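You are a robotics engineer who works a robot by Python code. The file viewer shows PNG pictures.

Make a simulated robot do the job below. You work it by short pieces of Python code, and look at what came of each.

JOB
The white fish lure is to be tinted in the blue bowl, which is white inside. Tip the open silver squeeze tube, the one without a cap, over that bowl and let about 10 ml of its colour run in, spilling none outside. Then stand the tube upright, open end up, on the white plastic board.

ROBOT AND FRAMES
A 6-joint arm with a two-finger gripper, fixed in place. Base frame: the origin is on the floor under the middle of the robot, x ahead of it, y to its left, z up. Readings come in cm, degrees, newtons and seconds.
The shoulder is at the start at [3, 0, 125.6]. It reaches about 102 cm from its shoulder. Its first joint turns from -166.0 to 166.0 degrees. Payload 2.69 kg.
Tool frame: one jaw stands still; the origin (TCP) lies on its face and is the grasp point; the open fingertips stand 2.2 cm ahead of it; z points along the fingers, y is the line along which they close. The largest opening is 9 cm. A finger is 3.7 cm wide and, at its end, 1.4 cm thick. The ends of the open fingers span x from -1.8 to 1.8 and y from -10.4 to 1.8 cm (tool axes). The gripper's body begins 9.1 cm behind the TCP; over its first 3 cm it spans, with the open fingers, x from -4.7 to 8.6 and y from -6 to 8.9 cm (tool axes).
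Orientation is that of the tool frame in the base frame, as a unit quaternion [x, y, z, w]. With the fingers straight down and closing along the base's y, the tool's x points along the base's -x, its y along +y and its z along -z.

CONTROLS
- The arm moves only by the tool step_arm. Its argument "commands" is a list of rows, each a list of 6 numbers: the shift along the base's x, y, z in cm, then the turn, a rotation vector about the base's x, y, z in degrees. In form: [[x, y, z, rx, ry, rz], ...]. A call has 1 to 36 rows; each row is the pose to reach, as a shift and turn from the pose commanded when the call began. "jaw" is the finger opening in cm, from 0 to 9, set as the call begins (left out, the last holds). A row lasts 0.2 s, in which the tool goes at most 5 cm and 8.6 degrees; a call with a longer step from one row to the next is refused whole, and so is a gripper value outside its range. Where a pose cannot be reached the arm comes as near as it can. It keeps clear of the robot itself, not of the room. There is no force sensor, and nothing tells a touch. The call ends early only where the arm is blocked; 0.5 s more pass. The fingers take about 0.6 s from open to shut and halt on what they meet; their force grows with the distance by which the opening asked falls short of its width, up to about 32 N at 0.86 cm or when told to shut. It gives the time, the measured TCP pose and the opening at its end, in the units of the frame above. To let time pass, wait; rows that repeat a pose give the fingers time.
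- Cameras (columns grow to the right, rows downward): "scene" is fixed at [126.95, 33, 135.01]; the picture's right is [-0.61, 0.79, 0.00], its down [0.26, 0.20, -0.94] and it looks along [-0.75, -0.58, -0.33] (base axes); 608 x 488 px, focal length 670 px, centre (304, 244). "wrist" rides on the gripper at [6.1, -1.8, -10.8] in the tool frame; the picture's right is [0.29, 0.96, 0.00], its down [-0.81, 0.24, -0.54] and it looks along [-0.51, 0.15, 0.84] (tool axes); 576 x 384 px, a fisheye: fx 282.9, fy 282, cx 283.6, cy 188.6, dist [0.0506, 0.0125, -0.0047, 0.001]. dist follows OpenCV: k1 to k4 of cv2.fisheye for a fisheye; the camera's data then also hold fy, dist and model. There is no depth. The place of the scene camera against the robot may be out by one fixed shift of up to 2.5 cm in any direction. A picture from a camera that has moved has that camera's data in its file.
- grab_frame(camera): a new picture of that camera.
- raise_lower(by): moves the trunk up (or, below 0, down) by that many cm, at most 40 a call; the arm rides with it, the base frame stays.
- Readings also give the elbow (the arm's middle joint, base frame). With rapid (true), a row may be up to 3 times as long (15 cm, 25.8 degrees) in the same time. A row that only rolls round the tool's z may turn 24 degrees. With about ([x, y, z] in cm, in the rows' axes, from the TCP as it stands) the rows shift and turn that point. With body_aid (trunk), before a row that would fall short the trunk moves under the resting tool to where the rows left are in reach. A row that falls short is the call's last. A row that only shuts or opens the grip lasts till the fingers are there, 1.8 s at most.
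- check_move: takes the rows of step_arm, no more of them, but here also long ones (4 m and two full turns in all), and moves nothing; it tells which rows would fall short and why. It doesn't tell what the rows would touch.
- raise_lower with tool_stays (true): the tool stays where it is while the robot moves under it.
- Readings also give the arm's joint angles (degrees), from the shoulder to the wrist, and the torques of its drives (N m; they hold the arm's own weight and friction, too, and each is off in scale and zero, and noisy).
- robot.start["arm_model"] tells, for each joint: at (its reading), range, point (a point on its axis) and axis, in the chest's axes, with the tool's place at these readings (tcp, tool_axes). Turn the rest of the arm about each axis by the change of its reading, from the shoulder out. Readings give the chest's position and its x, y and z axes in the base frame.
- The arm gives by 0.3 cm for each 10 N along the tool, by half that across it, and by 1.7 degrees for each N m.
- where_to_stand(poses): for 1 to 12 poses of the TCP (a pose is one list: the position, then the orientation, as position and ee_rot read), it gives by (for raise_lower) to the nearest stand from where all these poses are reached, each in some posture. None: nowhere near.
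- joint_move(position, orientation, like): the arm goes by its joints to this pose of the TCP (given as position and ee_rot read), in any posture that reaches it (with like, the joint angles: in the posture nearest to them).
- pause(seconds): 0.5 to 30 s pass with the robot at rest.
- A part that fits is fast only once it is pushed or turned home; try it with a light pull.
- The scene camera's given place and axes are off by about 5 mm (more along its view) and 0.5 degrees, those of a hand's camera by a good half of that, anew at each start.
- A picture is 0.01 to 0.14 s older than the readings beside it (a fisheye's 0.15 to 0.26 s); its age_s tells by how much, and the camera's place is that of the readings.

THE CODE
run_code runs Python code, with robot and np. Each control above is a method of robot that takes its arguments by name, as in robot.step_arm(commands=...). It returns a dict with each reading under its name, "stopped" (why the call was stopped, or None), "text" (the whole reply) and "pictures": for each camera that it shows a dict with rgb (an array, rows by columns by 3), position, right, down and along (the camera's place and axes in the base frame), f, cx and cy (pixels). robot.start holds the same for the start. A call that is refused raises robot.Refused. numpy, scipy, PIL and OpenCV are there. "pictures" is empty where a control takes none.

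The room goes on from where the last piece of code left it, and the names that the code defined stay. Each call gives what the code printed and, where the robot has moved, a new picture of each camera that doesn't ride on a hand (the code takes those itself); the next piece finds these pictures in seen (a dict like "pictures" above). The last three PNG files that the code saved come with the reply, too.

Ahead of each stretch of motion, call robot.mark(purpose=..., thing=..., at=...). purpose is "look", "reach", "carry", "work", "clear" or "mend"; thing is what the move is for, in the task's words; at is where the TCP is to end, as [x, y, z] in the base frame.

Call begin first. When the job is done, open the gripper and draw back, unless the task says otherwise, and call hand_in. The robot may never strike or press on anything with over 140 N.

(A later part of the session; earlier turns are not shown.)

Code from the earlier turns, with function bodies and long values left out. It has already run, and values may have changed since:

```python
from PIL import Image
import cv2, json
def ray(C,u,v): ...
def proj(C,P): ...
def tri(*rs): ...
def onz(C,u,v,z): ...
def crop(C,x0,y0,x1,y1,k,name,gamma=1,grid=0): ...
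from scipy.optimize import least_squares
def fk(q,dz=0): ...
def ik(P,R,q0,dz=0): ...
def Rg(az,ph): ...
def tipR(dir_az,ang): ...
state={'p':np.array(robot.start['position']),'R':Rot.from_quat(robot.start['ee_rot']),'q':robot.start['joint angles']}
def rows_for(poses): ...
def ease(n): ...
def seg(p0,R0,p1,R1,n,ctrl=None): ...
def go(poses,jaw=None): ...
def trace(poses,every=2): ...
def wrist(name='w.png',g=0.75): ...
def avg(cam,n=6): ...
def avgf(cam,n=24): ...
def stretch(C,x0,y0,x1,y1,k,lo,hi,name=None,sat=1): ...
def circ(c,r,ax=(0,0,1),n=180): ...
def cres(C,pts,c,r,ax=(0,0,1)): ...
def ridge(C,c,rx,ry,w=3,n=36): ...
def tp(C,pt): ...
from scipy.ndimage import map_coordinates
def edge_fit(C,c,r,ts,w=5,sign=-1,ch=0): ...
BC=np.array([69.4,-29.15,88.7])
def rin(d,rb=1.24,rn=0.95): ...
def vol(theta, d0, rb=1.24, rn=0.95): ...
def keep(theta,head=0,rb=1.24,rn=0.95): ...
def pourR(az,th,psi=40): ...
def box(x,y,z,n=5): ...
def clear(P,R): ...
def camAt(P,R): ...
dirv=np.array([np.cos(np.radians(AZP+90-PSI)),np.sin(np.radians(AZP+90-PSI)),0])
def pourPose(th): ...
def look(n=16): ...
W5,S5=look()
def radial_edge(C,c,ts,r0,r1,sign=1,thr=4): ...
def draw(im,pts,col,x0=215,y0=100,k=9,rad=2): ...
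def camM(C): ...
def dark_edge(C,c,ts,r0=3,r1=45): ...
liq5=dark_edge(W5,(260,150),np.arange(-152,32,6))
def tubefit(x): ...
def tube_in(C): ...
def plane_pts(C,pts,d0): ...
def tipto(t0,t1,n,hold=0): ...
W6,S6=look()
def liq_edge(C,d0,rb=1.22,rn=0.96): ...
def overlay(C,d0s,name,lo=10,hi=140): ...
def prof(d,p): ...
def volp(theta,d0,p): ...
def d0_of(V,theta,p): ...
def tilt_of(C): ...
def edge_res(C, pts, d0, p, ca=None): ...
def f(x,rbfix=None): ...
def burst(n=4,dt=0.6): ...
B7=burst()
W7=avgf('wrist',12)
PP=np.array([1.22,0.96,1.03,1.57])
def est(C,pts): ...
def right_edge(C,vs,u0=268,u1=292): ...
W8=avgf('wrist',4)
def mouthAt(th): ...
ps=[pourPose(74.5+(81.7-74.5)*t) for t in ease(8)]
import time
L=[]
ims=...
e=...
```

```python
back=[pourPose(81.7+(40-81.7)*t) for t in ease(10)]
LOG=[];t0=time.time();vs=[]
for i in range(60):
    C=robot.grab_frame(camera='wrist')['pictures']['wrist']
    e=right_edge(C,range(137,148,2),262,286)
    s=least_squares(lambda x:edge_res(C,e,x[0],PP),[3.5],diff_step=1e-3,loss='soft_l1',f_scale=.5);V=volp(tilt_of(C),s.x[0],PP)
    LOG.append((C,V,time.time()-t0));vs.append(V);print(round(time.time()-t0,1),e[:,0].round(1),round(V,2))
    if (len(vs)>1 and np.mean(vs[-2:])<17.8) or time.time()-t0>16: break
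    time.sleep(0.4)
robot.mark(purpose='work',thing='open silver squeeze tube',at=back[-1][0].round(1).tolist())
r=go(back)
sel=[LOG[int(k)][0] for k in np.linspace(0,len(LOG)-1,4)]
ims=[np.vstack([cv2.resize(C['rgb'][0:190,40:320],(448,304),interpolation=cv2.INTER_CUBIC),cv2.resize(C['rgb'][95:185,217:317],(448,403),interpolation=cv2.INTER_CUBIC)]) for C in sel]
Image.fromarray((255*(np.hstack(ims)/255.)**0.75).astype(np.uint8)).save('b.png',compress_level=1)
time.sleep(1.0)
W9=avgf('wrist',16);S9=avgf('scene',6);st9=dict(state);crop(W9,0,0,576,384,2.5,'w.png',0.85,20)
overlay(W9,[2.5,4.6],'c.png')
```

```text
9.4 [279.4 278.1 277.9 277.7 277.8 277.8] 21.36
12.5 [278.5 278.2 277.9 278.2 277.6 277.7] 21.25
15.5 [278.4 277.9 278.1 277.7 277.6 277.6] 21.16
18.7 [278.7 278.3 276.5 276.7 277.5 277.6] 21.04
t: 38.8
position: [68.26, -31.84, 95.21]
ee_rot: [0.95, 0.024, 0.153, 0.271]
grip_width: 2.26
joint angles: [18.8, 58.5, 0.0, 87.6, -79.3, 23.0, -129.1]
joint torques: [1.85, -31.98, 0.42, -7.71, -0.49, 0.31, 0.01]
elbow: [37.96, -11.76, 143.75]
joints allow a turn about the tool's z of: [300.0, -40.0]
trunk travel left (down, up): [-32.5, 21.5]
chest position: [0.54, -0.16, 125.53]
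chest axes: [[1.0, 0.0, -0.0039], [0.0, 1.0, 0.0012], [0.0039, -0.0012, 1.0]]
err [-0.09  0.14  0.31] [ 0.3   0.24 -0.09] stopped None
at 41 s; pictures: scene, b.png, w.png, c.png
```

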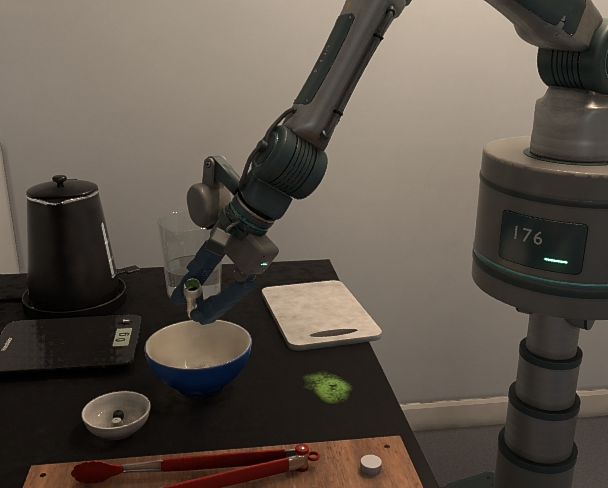

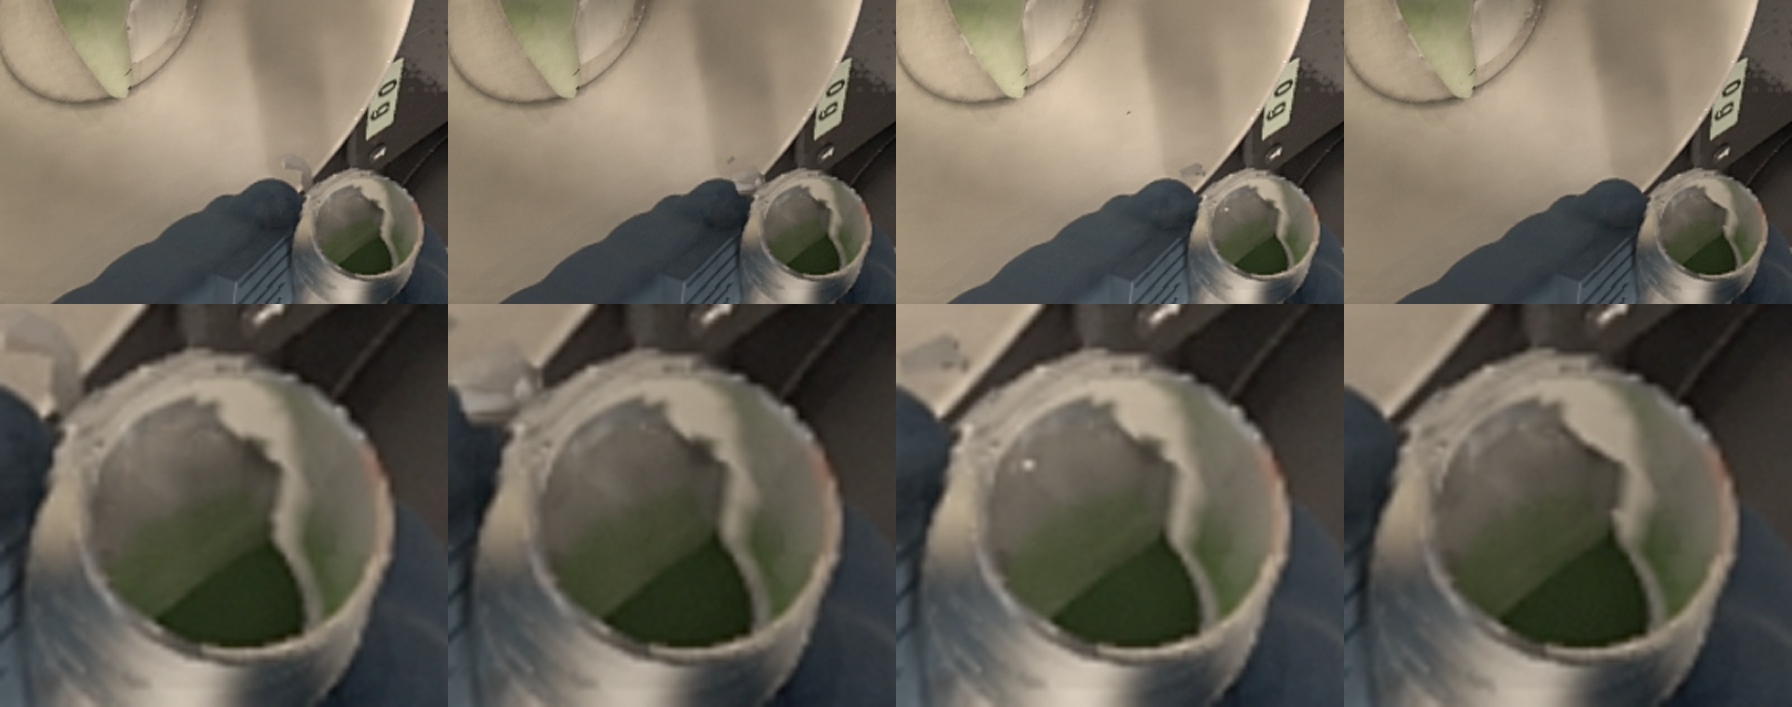

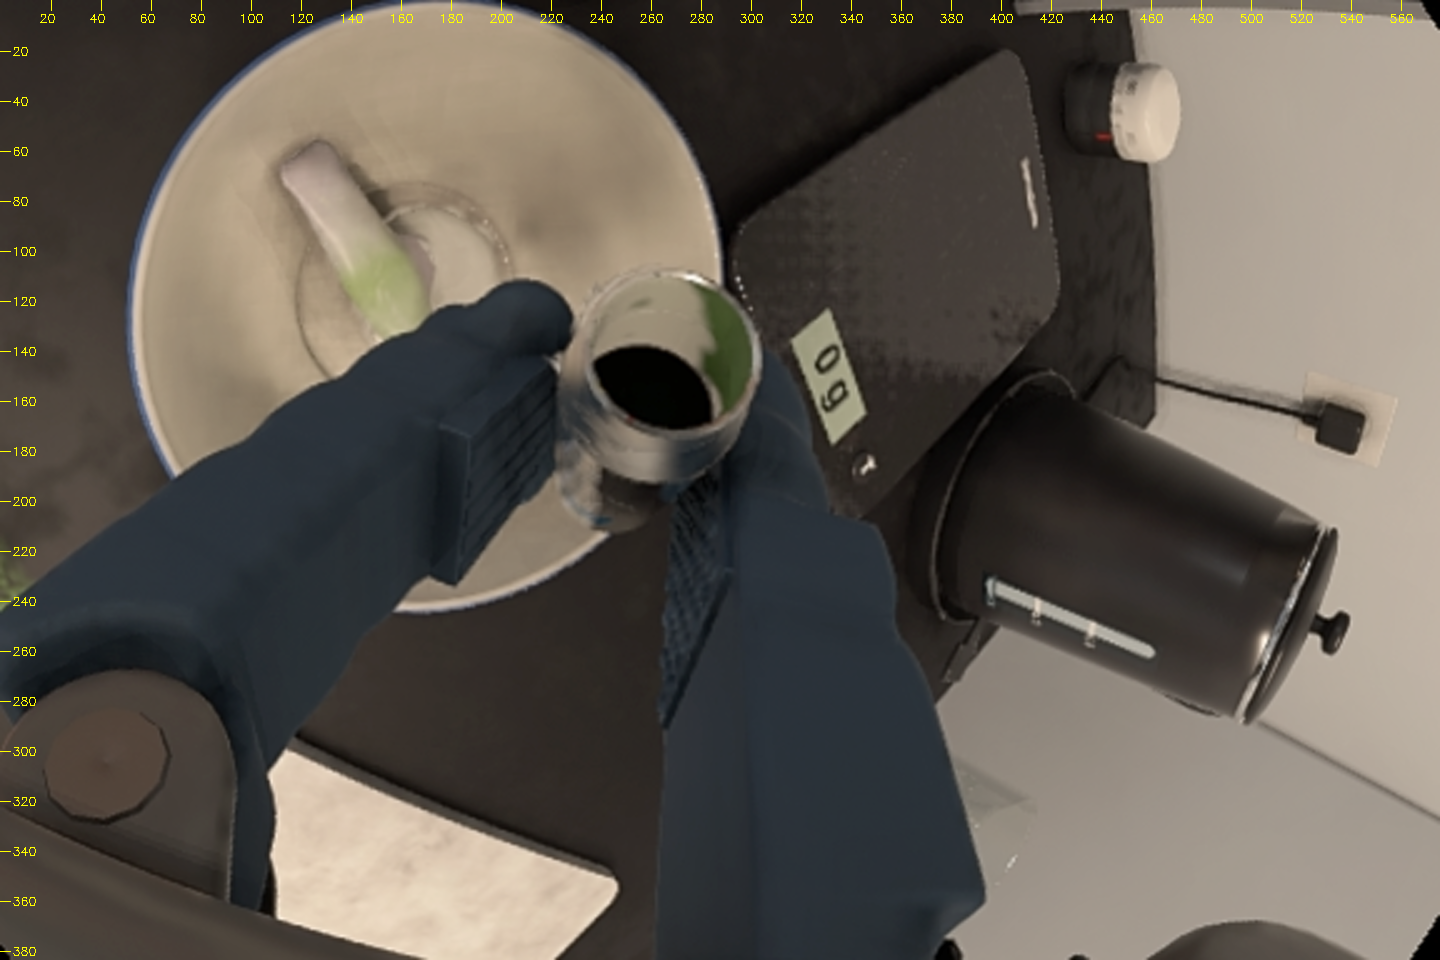

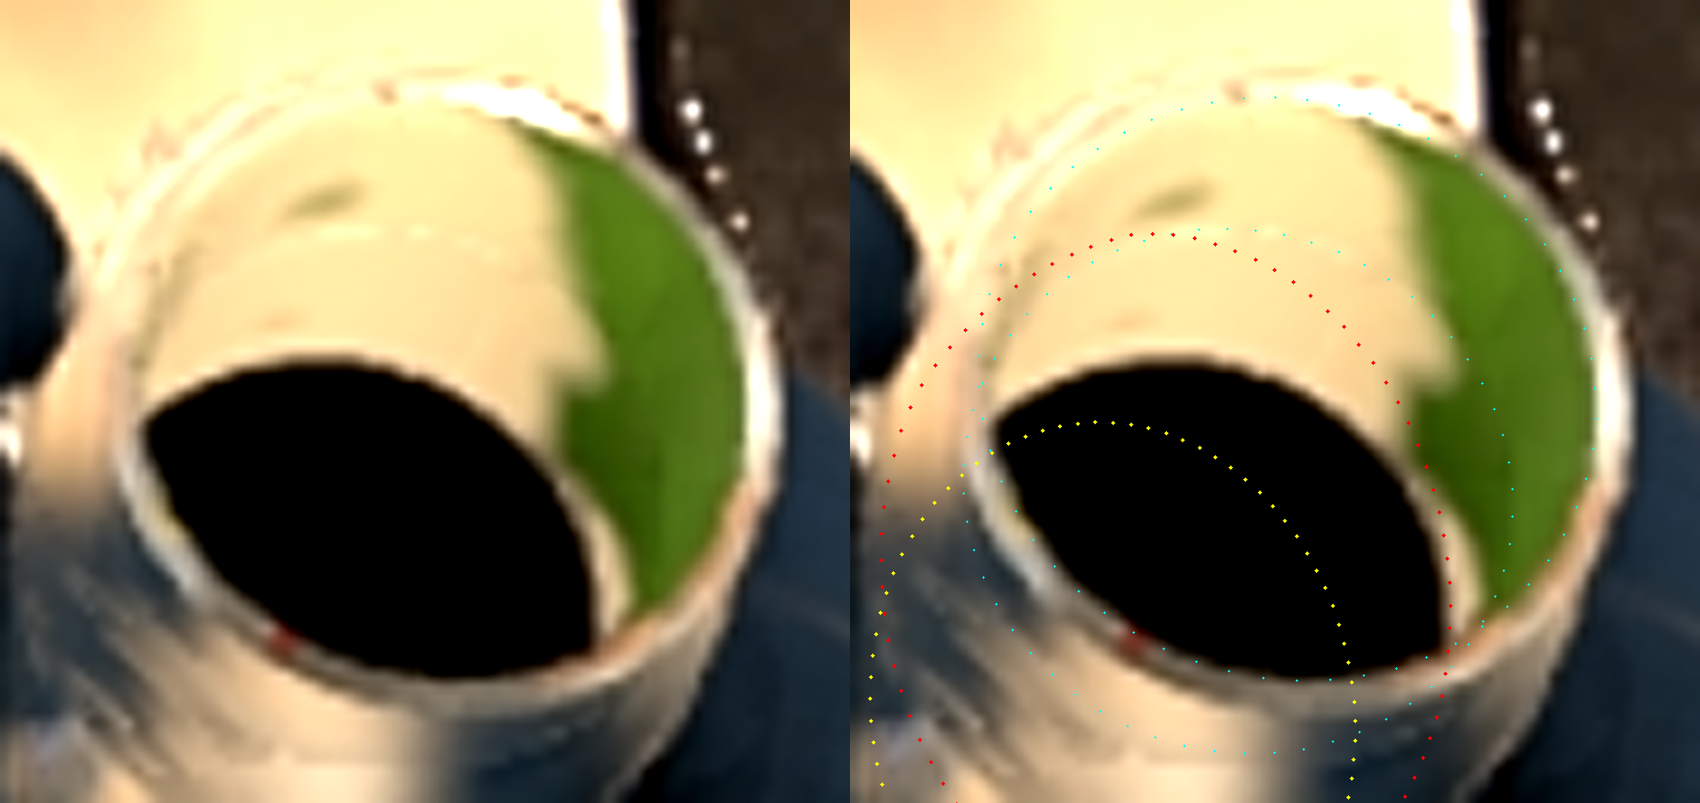

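```python
W10=avgf('wrist',24)
a=stretch(W10,228,120,298,180,12,0,14,sat=1);b=stretch(W5,228,120,298,180,12,0,40,sat=1)
Image.fromarray(np.hstack([a,b])).save('c.png')
Image.fromarray(np.hstack([stretch(C,105,50,225,170,7,70,215) for C in(W10,W5)])).save('d.png')
print(W10['f32'][138:172:3,262].round(1).tolist())
e9=dark_edge(W10,(260,155),np.arange(-150,20,8))
c,a=tube_in(W10)
s=least_squares(lambda x:cres(W10,e9,c-a*x[0],x[1],a),[2.5,1.2]);print('circle',s.x.round(2),np.std(s.fun).round(2));est(W10,e9)
```

```text
[[87.4000015258789, 77.4000015258789, 64.80000305175781], [0.800000011920929, 0.4000000059604645, 0.10000000149011612], [0.8999999761581421, 1.0, 0.4000000059604645], [1.100000023841858, 1.0, 0.20000000298023224], [0.800000011920929, 0.8999999761581421, 0.20000000298023224], [1.2999999523162842, 2.0, 0.5], [1.100000023841858, 2.0, 0.6000000238418579], [1.0, 2.0, 1.0], [1.0, 2.0, 0.5], [1.100000023841858, 2.0999999046325684, 0.800000011920929], [0.30000001192092896, 0.699999988079071, 0.20000000298023224], [56.79999923706055, 53.20000076293945, 48.70000076293945]]
circle [2.69 1.14] 2.62
tilt 39.3 d0 3.32 V 23.8 head -1.96 rms 5.75
at 43 s; pictures: c.png, d.png
```

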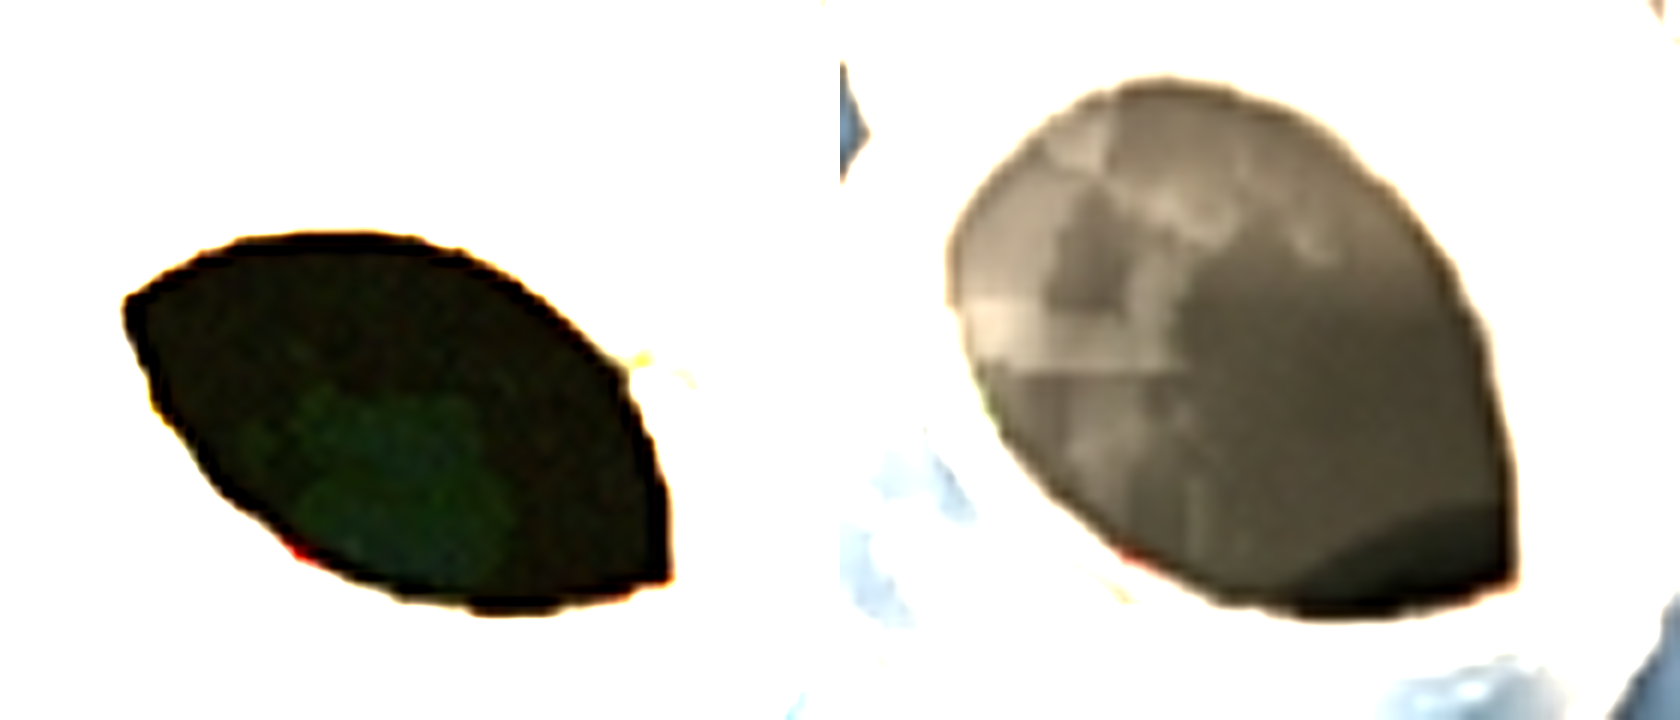

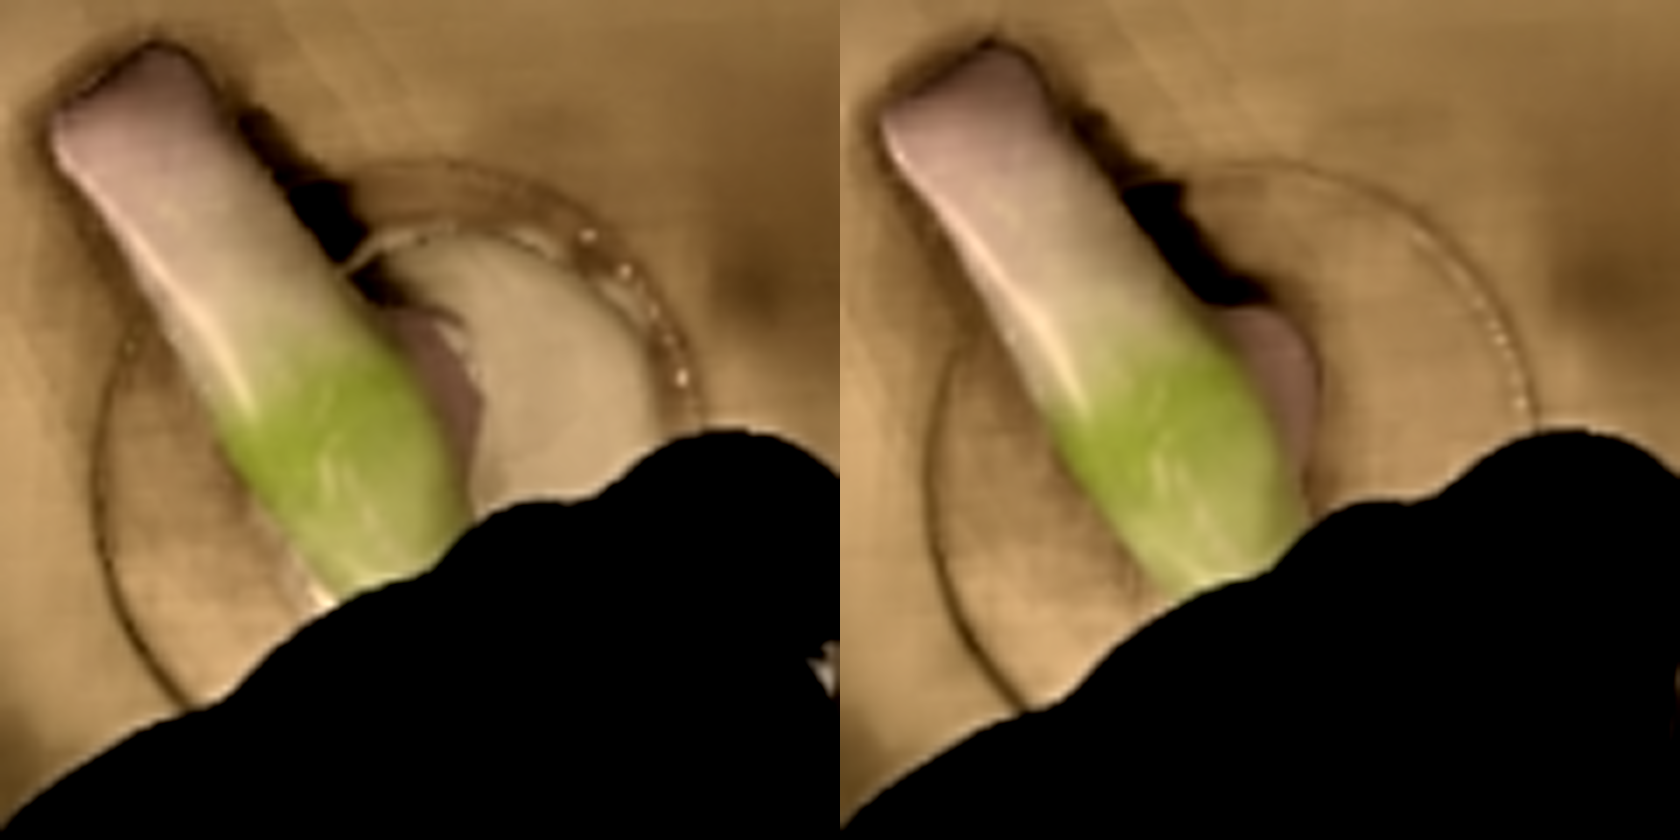

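```python
def wall_hit(C,u,v,rb=1.22):
    c,a=tube_in(C);o,d=ray(C,u,v);w=o-c;dp=d-a*(d@a);wp=w-a*(w@a)
    s=np.roots([dp@dp,2*dp@wp,wp@wp-rb*rb]).real.max();P=o+s*d;dep=(c-P)@a
    low=-np.array([0,0,1.])+a*a[2];low/=np.linalg.norm(low);side=np.cross(a,low);q=P-(c-a*dep)
    return round(dep,2),round(np.degrees(np.arctan2(q@side,q@low))),round((c[2]-P[2])/a[2],2)
for u,v in dark_edge(W10,(260,155),np.arange(-152,24,8)): print(round(u,1),round(v,1),wall_hit(W10,u,v))
print()
for u,v in liq5[::2]: print(round(u,1),round(v,1),wall_hit(W5,u,v))
pud=[(154,88),(159,83.5),(167,81.8),(176,82.5),(186,86),(194,92),(199,101),(200,110),(141,122),(145,130),(150,136)]
for z in(82.6,83.0,83.3):
    s=least_squares(lambda x:cres(W10,pud,np.r_[x[:2],z],x[2]),[69,-30,2.3]);print(z,s.x.round(2),np.std(s.fun).round(1))
```

```text
238.0 143.3 (np.float64(3.15), -6, np.float64(4.15))
240.7 141.0 (np.float64(3.04), -11, np.float64(4.02))
244.0 139.6 (np.float64(3.02), -18, np.float64(3.98))
247.1 138.5 (np.float64(3.0), -24, np.float64(3.91))
250.3 138.2 (np.float64(3.02), -30, np.float64(3.89))
252.9 137.4 (np.float64(2.95), -35, np.float64(3.77))
255.6 137.2 (np.float64(2.93), -40, np.float64(3.7))
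258.1 137.1 (np.float64(2.89), -45, np.float64(3.61))
260.6 138.2 (np.float64(2.97), -50, np.float64(3.61))
262.9 138.5 (np.float64(2.93), -54, np.float64(3.52))
265.0 139.5 (np.float64(2.97), -59, np.float64(3.49))
267.4 139.9 (np.float64(2.91), -63, np.float64(3.37))
269.6 140.8 (np.float64(2.9), -67, np.float64(3.28))
271.5 142.2 (np.float64(2.92), -72, np.float64(3.23))
273.6 143.6 (np.float64(2.91), -77, np.float64(3.14))
275.5 145.3 (np.float64(2.93), -82, np.float64(3.07))
277.2 147.4 (np.float64(2.96), -86, np.float64(3.03))
291.5 146.0 (np.float64(1.65), -108, np.float64(1.34))
280.6 152.1 (np.float64(3.0), -97, np.float64(2.87))
281.9 155.0 (np.float64(3.04), -103, np.float64(2.81))
284.3 158.4 (np.float64(2.94), -112, np.float64(2.57))
284.5 162.0 (np.float64(3.05), -118, np.float64(2.58))

236.5 137.5 (np.float64(2.3), 1, np.float64(3.29))
239.9 133.2 (np.float64(2.06), -6, np.float64(3.04))
243.9 129.4 (np.float64(1.87), -13, np.float64(2.84))
248.7 126.8 (np.float64(1.77), -21, np.float64(2.7))
253.9 125.5 (np.float64(1.74), -30, np.float64(2.59))
259.2 126.0 (np.float64(1.8), -40, np.float64(2.57))
263.9 127.8 (np.float64(1.92), -49, np.float64(2.57))
268.2 129.8 (np.float64(1.99), -57, np.float64(2.53))
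271.4 133.1 (np.float64(2.15), -65, np.float64(2.58))
274.9 135.6 (np.float64(2.2), -72, np.float64(2.51))
277.3 139.2 (np.float64(2.34), -79, np.float64(2.53))
279.5 142.9 (np.float64(2.46), -86, np.float64(2.53))
281.3 147.0 (np.float64(2.61), -93, np.float64(2.55))
282.7 151.6 (np.float64(2.76), -101, np.float64(2.57))
284.3 157.0 (np.float64(2.87), -111, np.float64(2.52))
284.5 163.1 (np.float64(3.08), -120, np.float64(2.58))
82.6 [ 69.44 -29.73   2.39] 0.4
83.0 [ 69.47 -29.63   2.35] 0.4
83.3 [ 69.48 -29.55   2.32] 0.4
at 43 s; pictures: none, as the robot has not moved
```

```python
DP=2.95
def plugmap(C,dp=DP):
    c,a=tube_in(C);low=-np.array([0,0,1.])+a*a[2];low/=np.linalg.norm(low);side=np.cross(a,low)
    ss=np.arange(-1.2,1.2,0.01);ws=np.arange(-1.2,1.2,0.01);Sg,Wg=np.meshgrid(ss,ws)
    P=c-a*dp+Sg[...,None]*low+Wg[...,None]*side;uv=proj(C,P.reshape(-1,3)).reshape(*Sg.shape,2)
    o=C['position'];d=P-o;t=((c-o)@a)/(d@a);Q=o+d*t[...,None]
    vis=(np.linalg.norm(Q-c,axis=2)<0.86)&(np.hypot(Sg,Wg)<1.08)
    im=cv2.remap(C.get('f32',C['rgb'].astype(np.float32)),uv[...,0].astype(np.float32),uv[...,1].astype(np.float32),cv2.INTER_CUBIC)
    return ss,ws,im,vis
def gauge(C):
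    ss,ws,im,vis=plugmap(C);g=im[...,0]+im[...,2]
    dg=np.zeros_like(g);dg[:,4:-4]=g[:,8:]-g[:,:-8];ok=vis.copy();ok[:,4:-4]&=vis[:,8:]&vis[:,:-8]
    n=ok.sum(0);pr=np.where(n>25,(dg*ok).sum(0)/np.maximum(n,1),0);i=pr.argmax();s=ss[i];th=tilt_of(C);d0=DP+s*np.tan(np.radians(th))
    return s,pr[i],d0,volp(th,d0,PP)
tiles=[]
for nm,C in [('61',W6),('73a',B7[0][0]),('73b',W7),('73c',W8),('81a',L[0][0]),('81b',L[3][0]),('81c',LOG[0][0]),('81d',LOG[3][0])]:
    s,k,d0,V=gauge(C);print(nm,'tilt %.1f s %.2f k %.1f d0 %.2f V %.1f'%(tilt_of(C),s,k,d0,V))
    ss,ws,im,vis=plugmap(C);t=(np.clip(im/90,0,1)**.7*255*(0.5+0.5*vis[...,None])).astype(np.uint8);t=np.ascontiguousarray(t);cv2.line(t,(int((s+1.2)*100),0),(int((s+1.2)*100),30),(255,0,0),1);tiles.append(cv2.resize(t,(420,420)))
Image.fromarray(np.vstack([np.hstack(tiles[:4]),np.hstack(tiles[4:])])).save('c.png')
```

```text
61 tilt 61.3 s 0.98 k 7.2 d0 4.74 V 17.1
73a tilt 73.5 s -0.10 k 19.0 d0 2.61 V 26.0
73b tilt 73.5 s -0.02 k 17.3 d0 2.88 V 24.9
73c tilt 73.5 s 0.03 k 15.1 d0 3.05 V 24.2
81a tilt 81.0 s -0.01 k 25.7 d0 2.89 V 22.7
81b tilt 81.0 s 0.01 k 28.6 d0 3.01 V 22.4
81c tilt 81.0 s 0.15 k 29.1 d0 3.90 V 19.8
81d tilt 81.0 s 0.17 k 29.7 d0 4.03 V 19.4
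at 43 s; pictures: c.png
```

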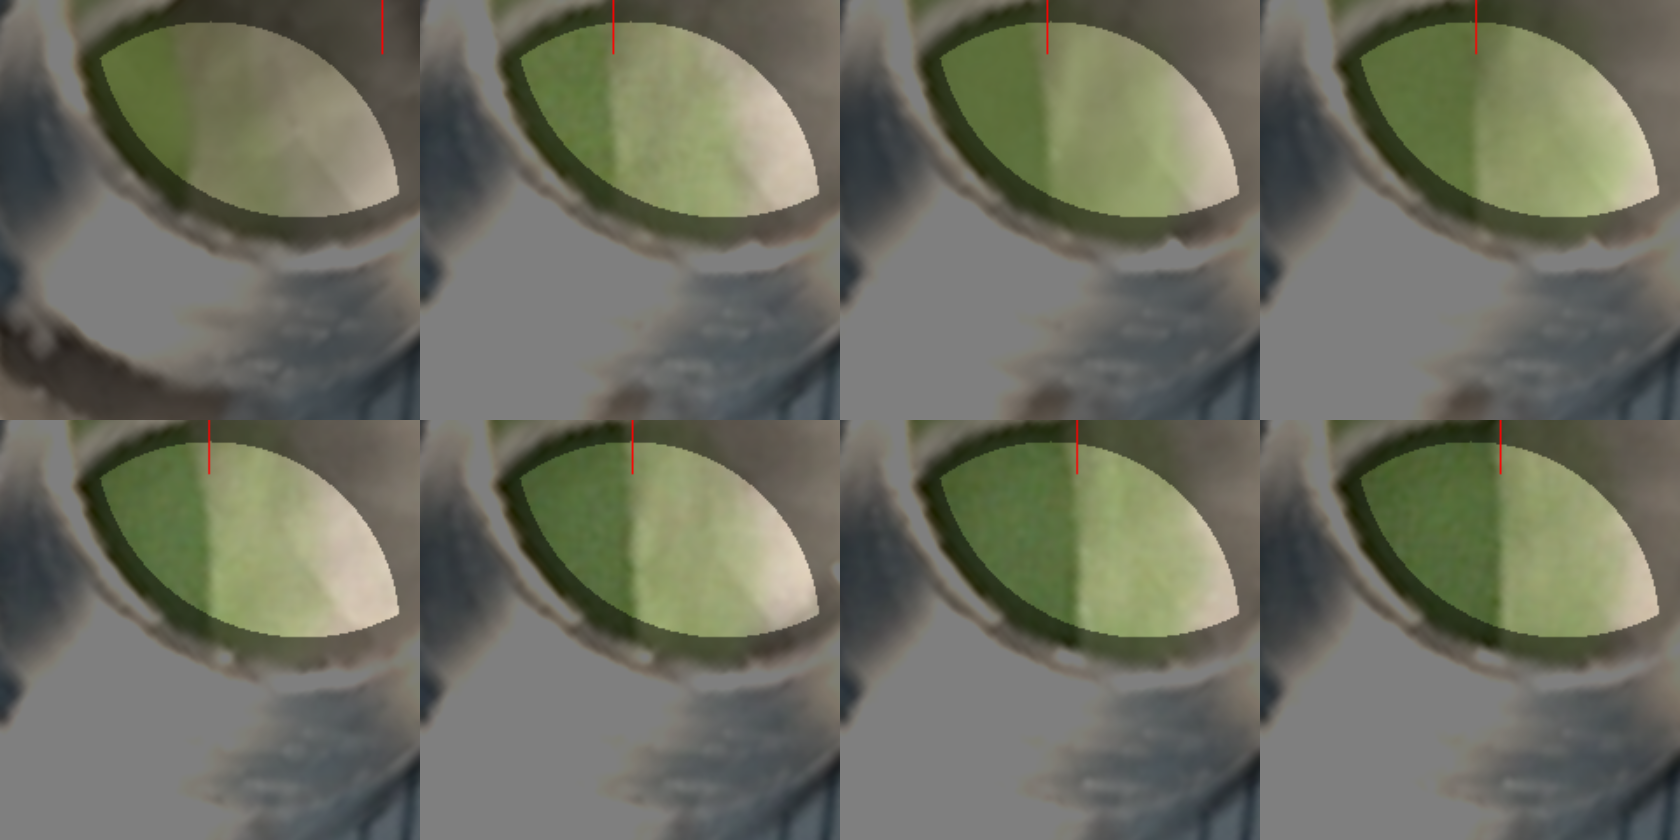

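```python
def gauge(C,lo=-0.4,hi=0.75):
    ss,ws,im,vis=plugmap(C);g=im[...,0]+im[...,2]
    dg=np.zeros_like(g);dg[:,4:-4]=g[:,8:]-g[:,:-8];ok=vis.copy();ok[:,4:-4]&=vis[:,8:]&vis[:,:-8]
    n=ok.sum(0);pr=np.where((n>25)&(ss>lo)&(ss<hi),(dg*ok).sum(0)/np.maximum(n,1),0);i=pr.argmax();w=np.clip(pr[i-6:i+7]-0.5*pr[i],0,None);s=(ss[i-6:i+7]*w).sum()/w.sum()
    th=tilt_of(C);d0=DP+s*np.tan(np.radians(th))
    return s,pr[i],d0,volp(th,d0,PP)
seq=[('61',W6)]+[('73.%d'%i,b[0]) for i,b in enumerate(B7)]+[('73w7',W7),('73w8',W8)]+[('81L%d'%i,b[0]) for i,b in enumerate(L)]+[('81G%d'%i,b[0]) for i,b in enumerate(LOG)]
for nm,C in seq:
    s,k,d0,V=gauge(C,hi=0.3);th=tilt_of(C);print(nm,'tilt %.2f s %.3f k %.1f V %.2f head %.2f'%(th,s,k,V,(0.96-s)*np.sin(np.radians(th))-DP*np.cos(np.radians(th))))
def topview(C,z=83.0,h=4.2,k=50):
    xs=np.arange(-h,h,1/k);X,Y=np.meshgrid(xs,-xs);P=np.stack([69.35+X,-29.2+Y,np.full_like(X,z)],-1);uv=proj(C,P.reshape(-1,3)).reshape(*X.shape,2).astype(np.float32)
    im=cv2.remap(C.get('f32',C['rgb'].astype(np.float32)),uv[...,0],uv[...,1],cv2.INTER_CUBIC);return (np.clip((im-60)/150,0,1)*255).astype(np.uint8)
ts=[topview(C) for C in(W6,W7,W8,L[0][0],L[3][0],LOG[0][0],LOG[3][0],W10)]
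Image.fromarray(np.vstack([np.hstack(ts[:4]),np.hstack(ts[4:])])).save('c.png')
```

```text
61 tilt 61.33 s -0.114 k 6.9 V 26.30 head -0.47
73.0 tilt 73.54 s -0.100 k 19.0 V 25.97 head 0.18
73.1 tilt 73.53 s -0.116 k 20.4 V 26.19 head 0.20
73.2 tilt 73.53 s -0.100 k 15.0 V 25.97 head 0.18
73.3 tilt 73.53 s -0.062 k 15.0 V 25.48 head 0.14
73w7 tilt 73.53 s -0.018 k 17.3 V 24.89 head 0.10
73w8 tilt 73.53 s 0.033 k 15.1 V 24.19 head 0.05
81L0 tilt 81.05 s -0.012 k 25.7 V 22.77 head 0.50
81L1 tilt 81.04 s -0.017 k 29.7 V 22.87 head 0.51
81L2 tilt 81.03 s 0.000 k 30.7 V 22.55 head 0.49
81L3 tilt 81.03 s 0.015 k 28.6 V 22.28 head 0.47
81G0 tilt 81.03 s 0.155 k 29.1 V 19.67 head 0.34
81G1 tilt 81.03 s 0.162 k 29.5 V 19.54 head 0.33
81G2 tilt 81.03 s 0.169 k 30.2 V 19.42 head 0.32
81G3 tilt 81.03 s 0.170 k 29.7 V 19.39 head 0.32
at 43 s; pictures: c.png
```

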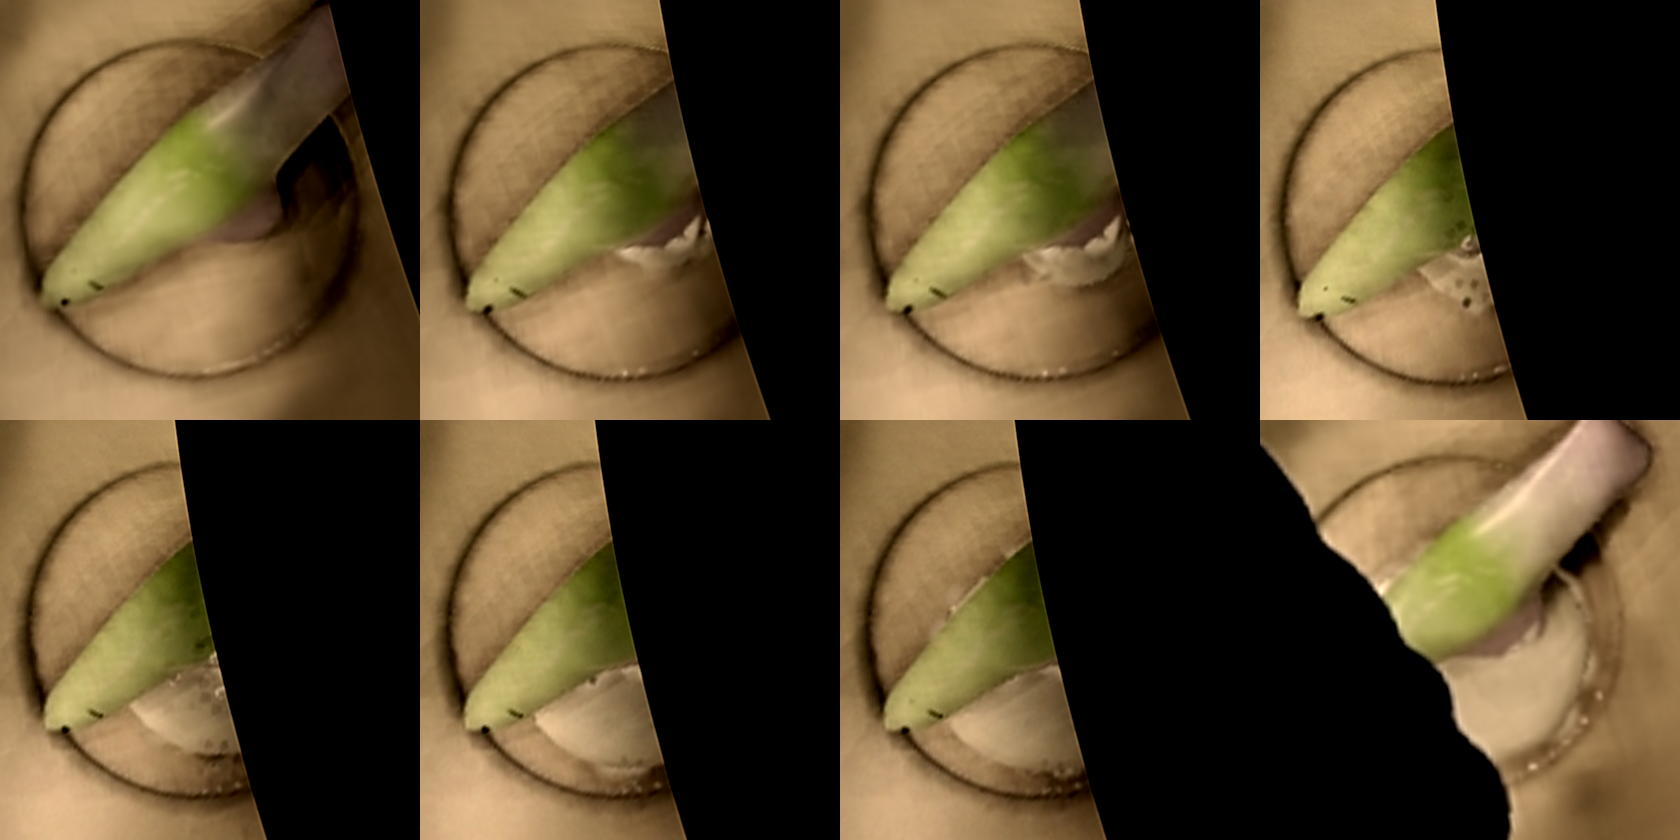

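```python
ps=[pourPose(40+(75-40)*t) for t in ease(9)]
robot.mark(purpose='work',thing='open silver squeeze tube',at=ps[-1][0].round(1).tolist())
r=go(ps)
G=[]
def rd():
    C=robot.grab_frame(camera='wrist')['pictures']['wrist'];s,k,d0,V=gauge(C);th=tilt_of(C);G.append((C,V))
    print('tilt %.2f s %.3f k %.1f V %.2f head %.2f'%(th,s,k,V,(0.96-s)*np.sin(np.radians(th))-DP*np.cos(np.radians(th))));return V
for i in range(5):
    rd()
    if i<4: time.sleep(0.7)
Image.fromarray(np.hstack([stretch(C,217,95,317,185,4,0,170) for C,_ in (G[0],G[1],G[2],G[4])])).save('c.png')
crop(G[-1][0],0,0,576,384,2.5,'w.png',0.85,20);None
```

```text
t: 45.2
position: [67.58, -32.43, 94.26]
ee_rot: [0.881, 0.113, -0.059, 0.455]
grip_width: 2.26
joint angles: [11.4, 70.2, 0.0, 72.4, -74.5, 56.0, -150.4]
joint torques: [1.39, -33.72, 0.48, -7.9, -0.86, 0.91, -0.07]
elbow: [41.64, -7.77, 135.81]
joints allow a turn about the tool's z of: [320.0, -20.0]
trunk travel left (down, up): [-32.5, 21.5]
chest position: [0.56, -0.12, 125.53]
chest axes: [[1.0, 0.0, -0.0041], [0.0, 1.0, 0.0009], [0.0041, -0.0009, 1.0]]
err [-0.16  0.16  0.22] [ 0.28 -0.07 -0.19] stopped None
tilt 74.10 s 0.254 k 17.1 V 20.91 head -0.13
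tilt 74.08 s 0.354 k 11.9 V 19.43 head -0.23
tilt 74.08 s 0.351 k 15.4 V 19.47 head -0.22
tilt 74.08 s 0.352 k 12.3 V 19.46 head -0.22
tilt 74.08 s 0.356 k 12.1 V 19.39 head -0.23
at 47 s; pictures: scene, c.png, w.png
```

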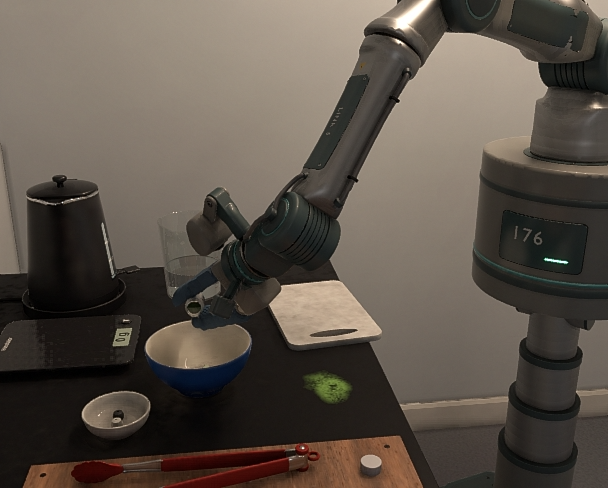

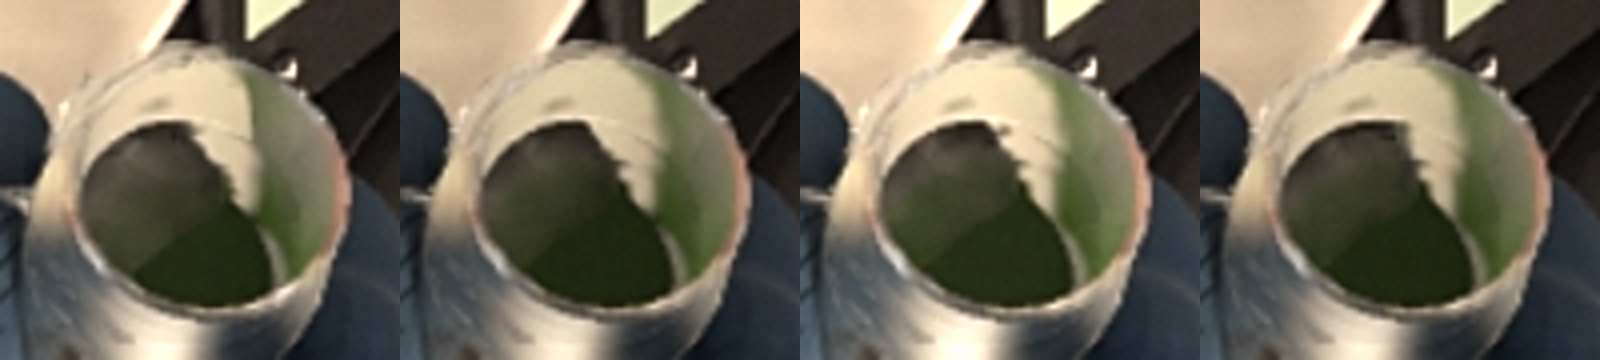

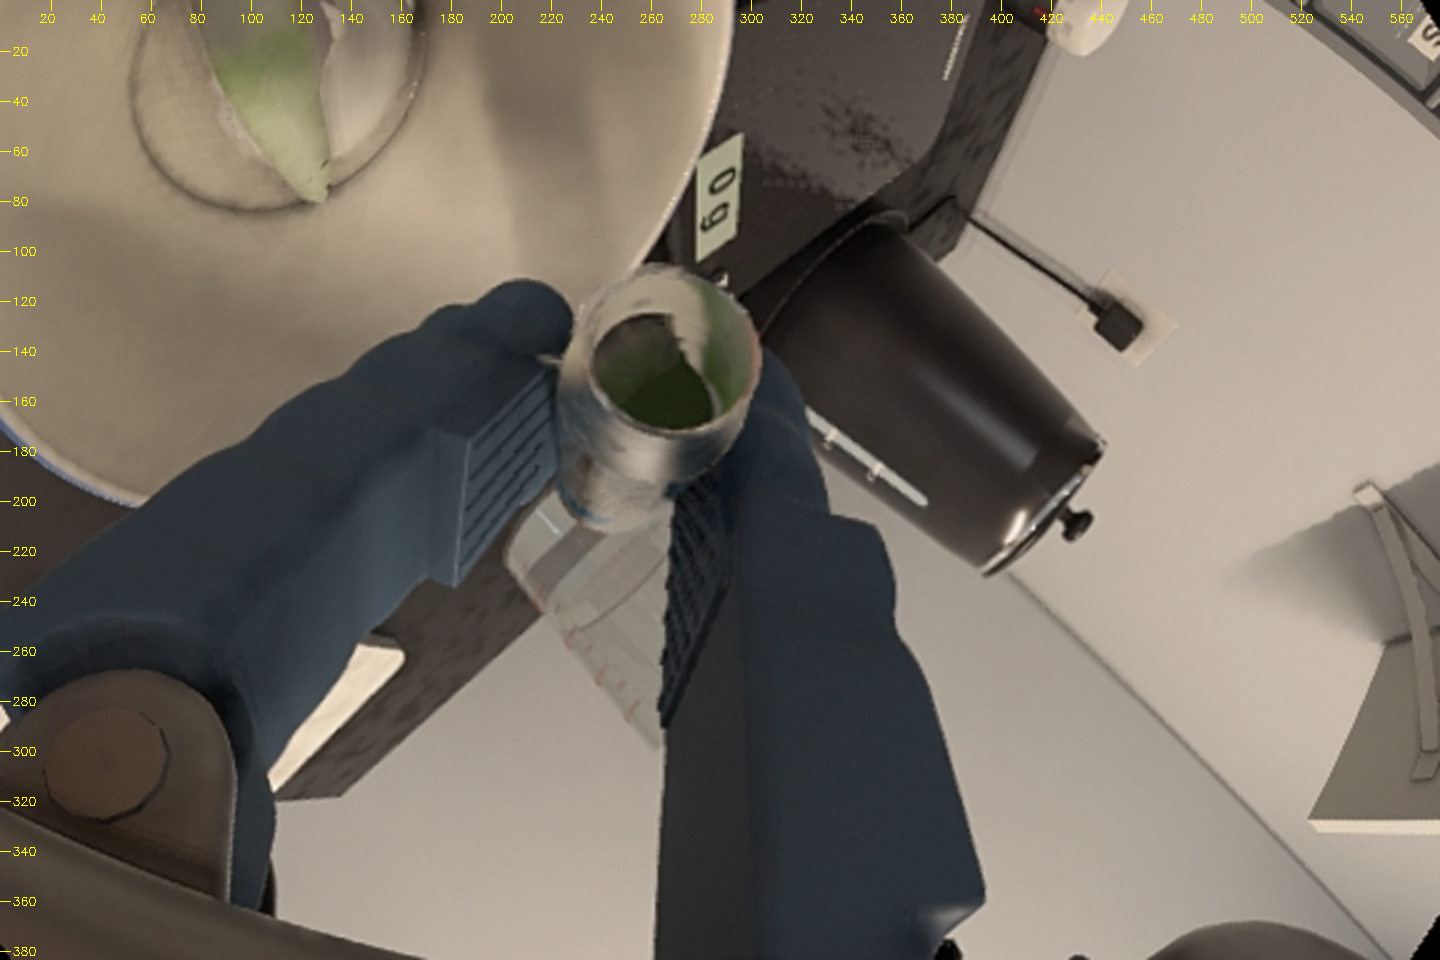

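```python
def mouthAt(th): return BC+dirv*0.8+[0,0,np.interp(th,[40,65,80,90],[8.8,6.2,5.0,4.5])]-np.array([-0.3,0.2,0.3])*np.array([1,1,0])
ps=[pourPose(75+(83.8-75)*t) for t in ease(8)]
back=[pourPose(83.8+(75-83.8)*t) for t in ease(4)]
print(clear(*ps[-1]))
robot.mark(purpose='work',thing='open silver squeeze tube',at=ps[-1][0].round(1).tolist())
r=go(ps);G=[];vs=[];done=False
for i in range(26):
    vs.append(rd())
    if i>=2 and np.mean(vs[-2:])<16.35: done=True;break
    time.sleep(0.3)
n1=len(G)
if done:
    robot.mark(purpose='work',thing='open silver squeeze tube',at=back[-1][0].round(1).tolist())
    r=go(back)
    for i in range(4): time.sleep(0.5);rd()
sel=[G[int(k)][0] for k in np.linspace(0,n1-1,3)]+[G[-1][0]]
ims=[np.vstack([cv2.resize(C['rgb'][0:190,40:320],(448,304),interpolation=cv2.INTER_CUBIC),cv2.resize(C['rgb'][95:185,210:310],(448,403),interpolation=cv2.INTER_CUBIC)]) for C in sel]
Image.fromarray((255*(np.hstack(ims)/255.)**0.75).astype(np.uint8)).save('b.png',compress_level=1)
```

```text
[1.8, 2.6]
t: 49.2
position: [67.66, -32.35, 94.25]
ee_rot: [0.851, 0.135, -0.113, 0.495]
grip_width: 2.26
joint angles: [9.9, 74.0, 0.0, 67.3, -75.3, 64.1, -155.3]
joint torques: [1.44, -34.34, 0.59, -7.47, -0.99, 0.98, 0.05]
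elbow: [42.53, -6.65, 132.81]
joints allow a turn about the tool's z of: [320.0, -10.0]
trunk travel left (down, up): [-32.5, 21.5]
chest position: [0.59, -0.11, 125.53]
chest axes: [[1.0, 0.0, -0.0043], [0.0, 1.0, 0.0008], [0.0043, -0.0008, 1.0]]
err [-0.13  0.19  0.11] [ 0.32 -0.02 -0.15] stopped None
tilt 82.82 s 0.041 k 35.0 V 21.04 head 0.54
tilt 82.79 s 0.130 k 27.0 V 19.34 head 0.45
tilt 82.79 s 0.136 k 29.1 V 19.23 head 0.45
tilt 82.79 s 0.164 k 34.9 V 18.70 head 0.42
tilt 82.79 s 0.170 k 30.4 V 18.59 head 0.41
tilt 82.79 s 0.189 k 29.7 V 18.22 head 0.39
tilt 82.79 s 0.188 k 29.5 V 18.24 head 0.40
tilt 82.79 s 0.192 k 31.9 V 18.15 head 0.39
tilt 82.79 s 0.191 k 32.3 V 18.17 head 0.39
tilt 82.79 s 0.204 k 27.9 V 17.93 head 0.38
tilt 82.79 s 0.209 k 27.2 V 17.84 head 0.37
tilt 82.79 s 0.207 k 29.8 V 17.88 head 0.38
tilt 82.79 s 0.206 k 29.1 V 17.89 head 0.38
tilt 82.79 s 0.209 k 29.0 V 17.84 head 0.37
tilt 82.79 s 0.219 k 27.8 V 17.65 head 0.37
tilt 82.79 s 0.217 k 29.7 V 17.68 head 0.37
tilt 82.79 s 0.233 k 29.5 V 17.39 head 0.35
tilt 82.78 s 0.231 k 23.3 V 17.42 head 0.35
tilt 82.79 s 0.233 k 24.7 V 17.38 head 0.35
tilt 82.79 s 0.248 k 24.4 V 17.09 head 0.34
tilt 82.79 s 0.237 k 29.1 V 17.31 head 0.35
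tilt 82.79 s 0.246 k 23.7 V 17.14 head 0.34
tilt 82.79 s 0.253 k 27.0 V 17.00 head 0.33
tilt 82.79 s 0.257 k 25.8 V 16.93 head 0.33
tilt 82.79 s 0.258 k 25.2 V 16.91 head 0.33
tilt 82.79 s 0.254 k 28.0 V 16.98 head 0.33
at 58 s; pictures: scene, b.png
```

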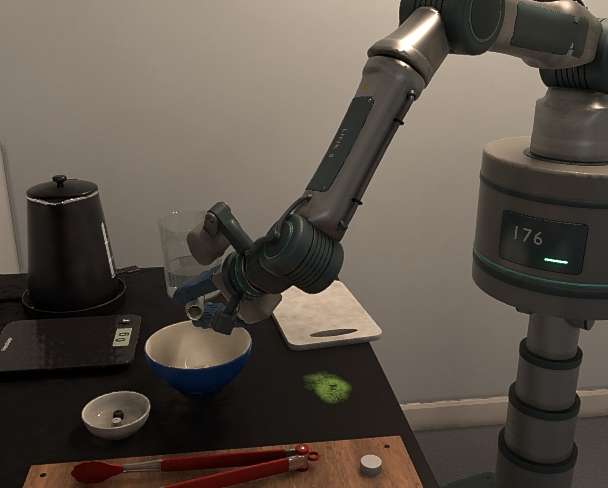

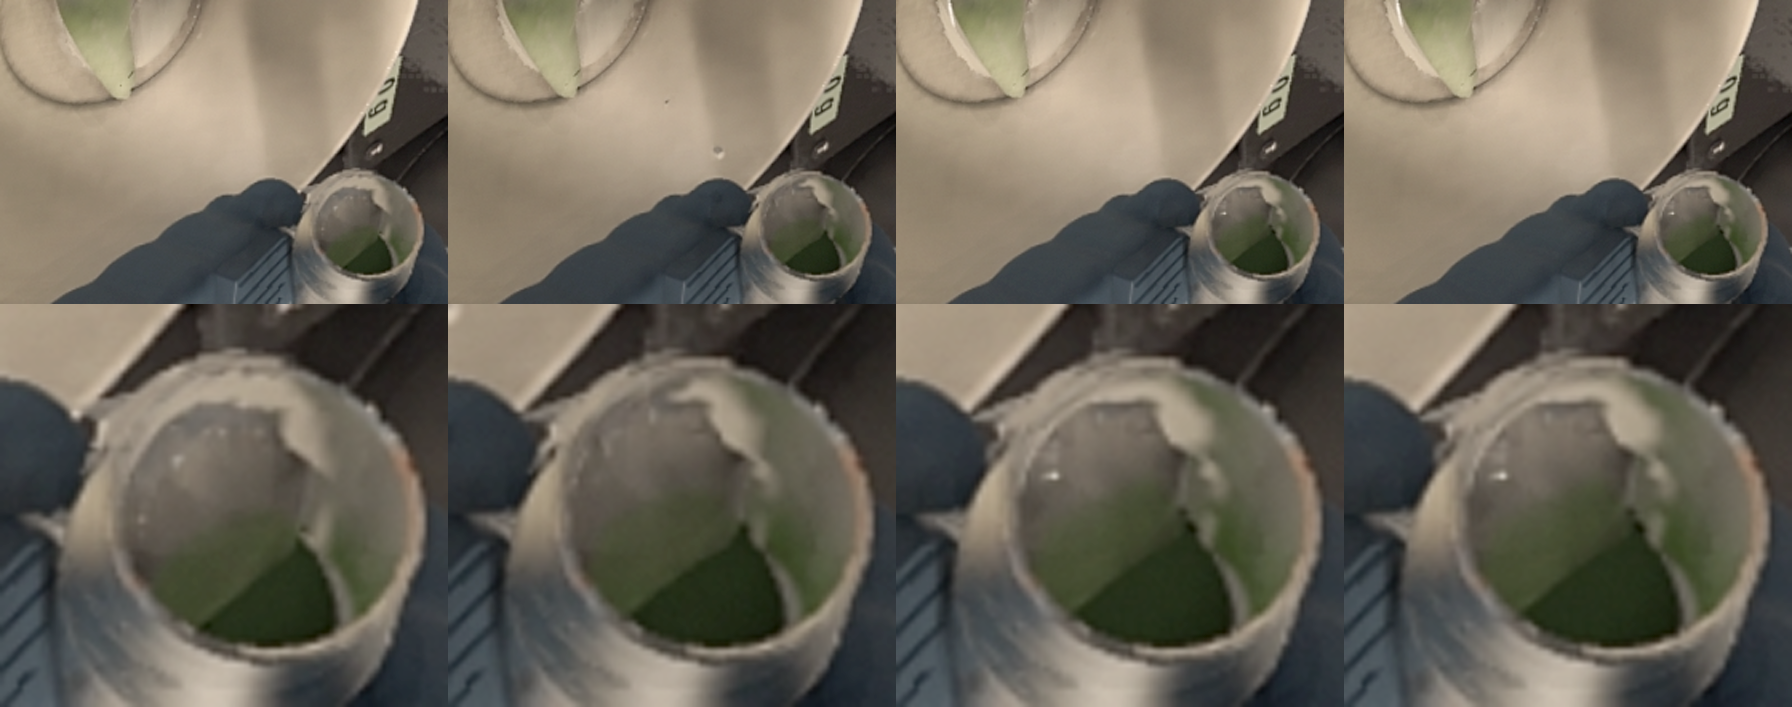

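```python
G=[];vs=[]
for i in range(12):
    vs.append(rd())
    if i>=1 and np.mean(vs[-2:])<16.3: break
    time.sleep(0.4)
n1=len(G)
robot.mark(purpose='work',thing='open silver squeeze tube',at=back[-1][0].round(1).tolist())
r=go(back)
for i in range(4): time.sleep(0.5);rd()
W11=avgf('wrist',8);S11=avgf('scene',8);print(gauge(W11));crop(W11,0,0,576,384,2.5,'w.png',0.85,20)
Image.fromarray(np.hstack([topview(W11),stretch(W11,205,90,310,195,4,0,170)])).save('c.png')
```

```text
tilt 82.79 s 0.300 k 32.6 V 16.11 head 0.28
tilt 82.79 s 0.301 k 27.8 V 16.09 head 0.28
t: 62.8
position: [67.61, -32.43, 94.3]
ee_rot: [0.881, 0.112, -0.06, 0.455]
grip_width: 2.26
joint angles: [11.4, 70.2, 0.0, 72.1, -74.1, 56.1, -150.7]
joint torques: [0.91, -32.85, 0.33, -7.97, -0.82, 0.98, -0.01]
elbow: [41.87, -7.94, 135.78]
joints allow a turn about the tool's z of: [320.0, -20.0]
trunk travel left (down, up): [-32.5, 21.5]
chest position: [0.56, -0.13, 125.53]
chest axes: [[1.0, 0.0, -0.004], [0.0, 1.0, 0.001], [0.004, -0.001, 1.0]]
err [-0.15  0.14  0.26] [ 0.26 -0.02 -0.34] stopped None
tilt 74.02 s 0.565 k 22.5 V 16.28 head -0.43
tilt 74.03 s 0.617 k 16.1 V 15.50 head -0.48
tilt 74.03 s 0.611 k 22.3 V 15.59 head -0.48
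tilt 74.03 s 0.611 k 19.7 V 15.60 head -0.48
(np.float64(0.6128193717458011), np.float64(21.001197645399305), np.float64(5.091102677543038), 15.56719201522193)
at 65 s; pictures: scene, w.png, c.png
```

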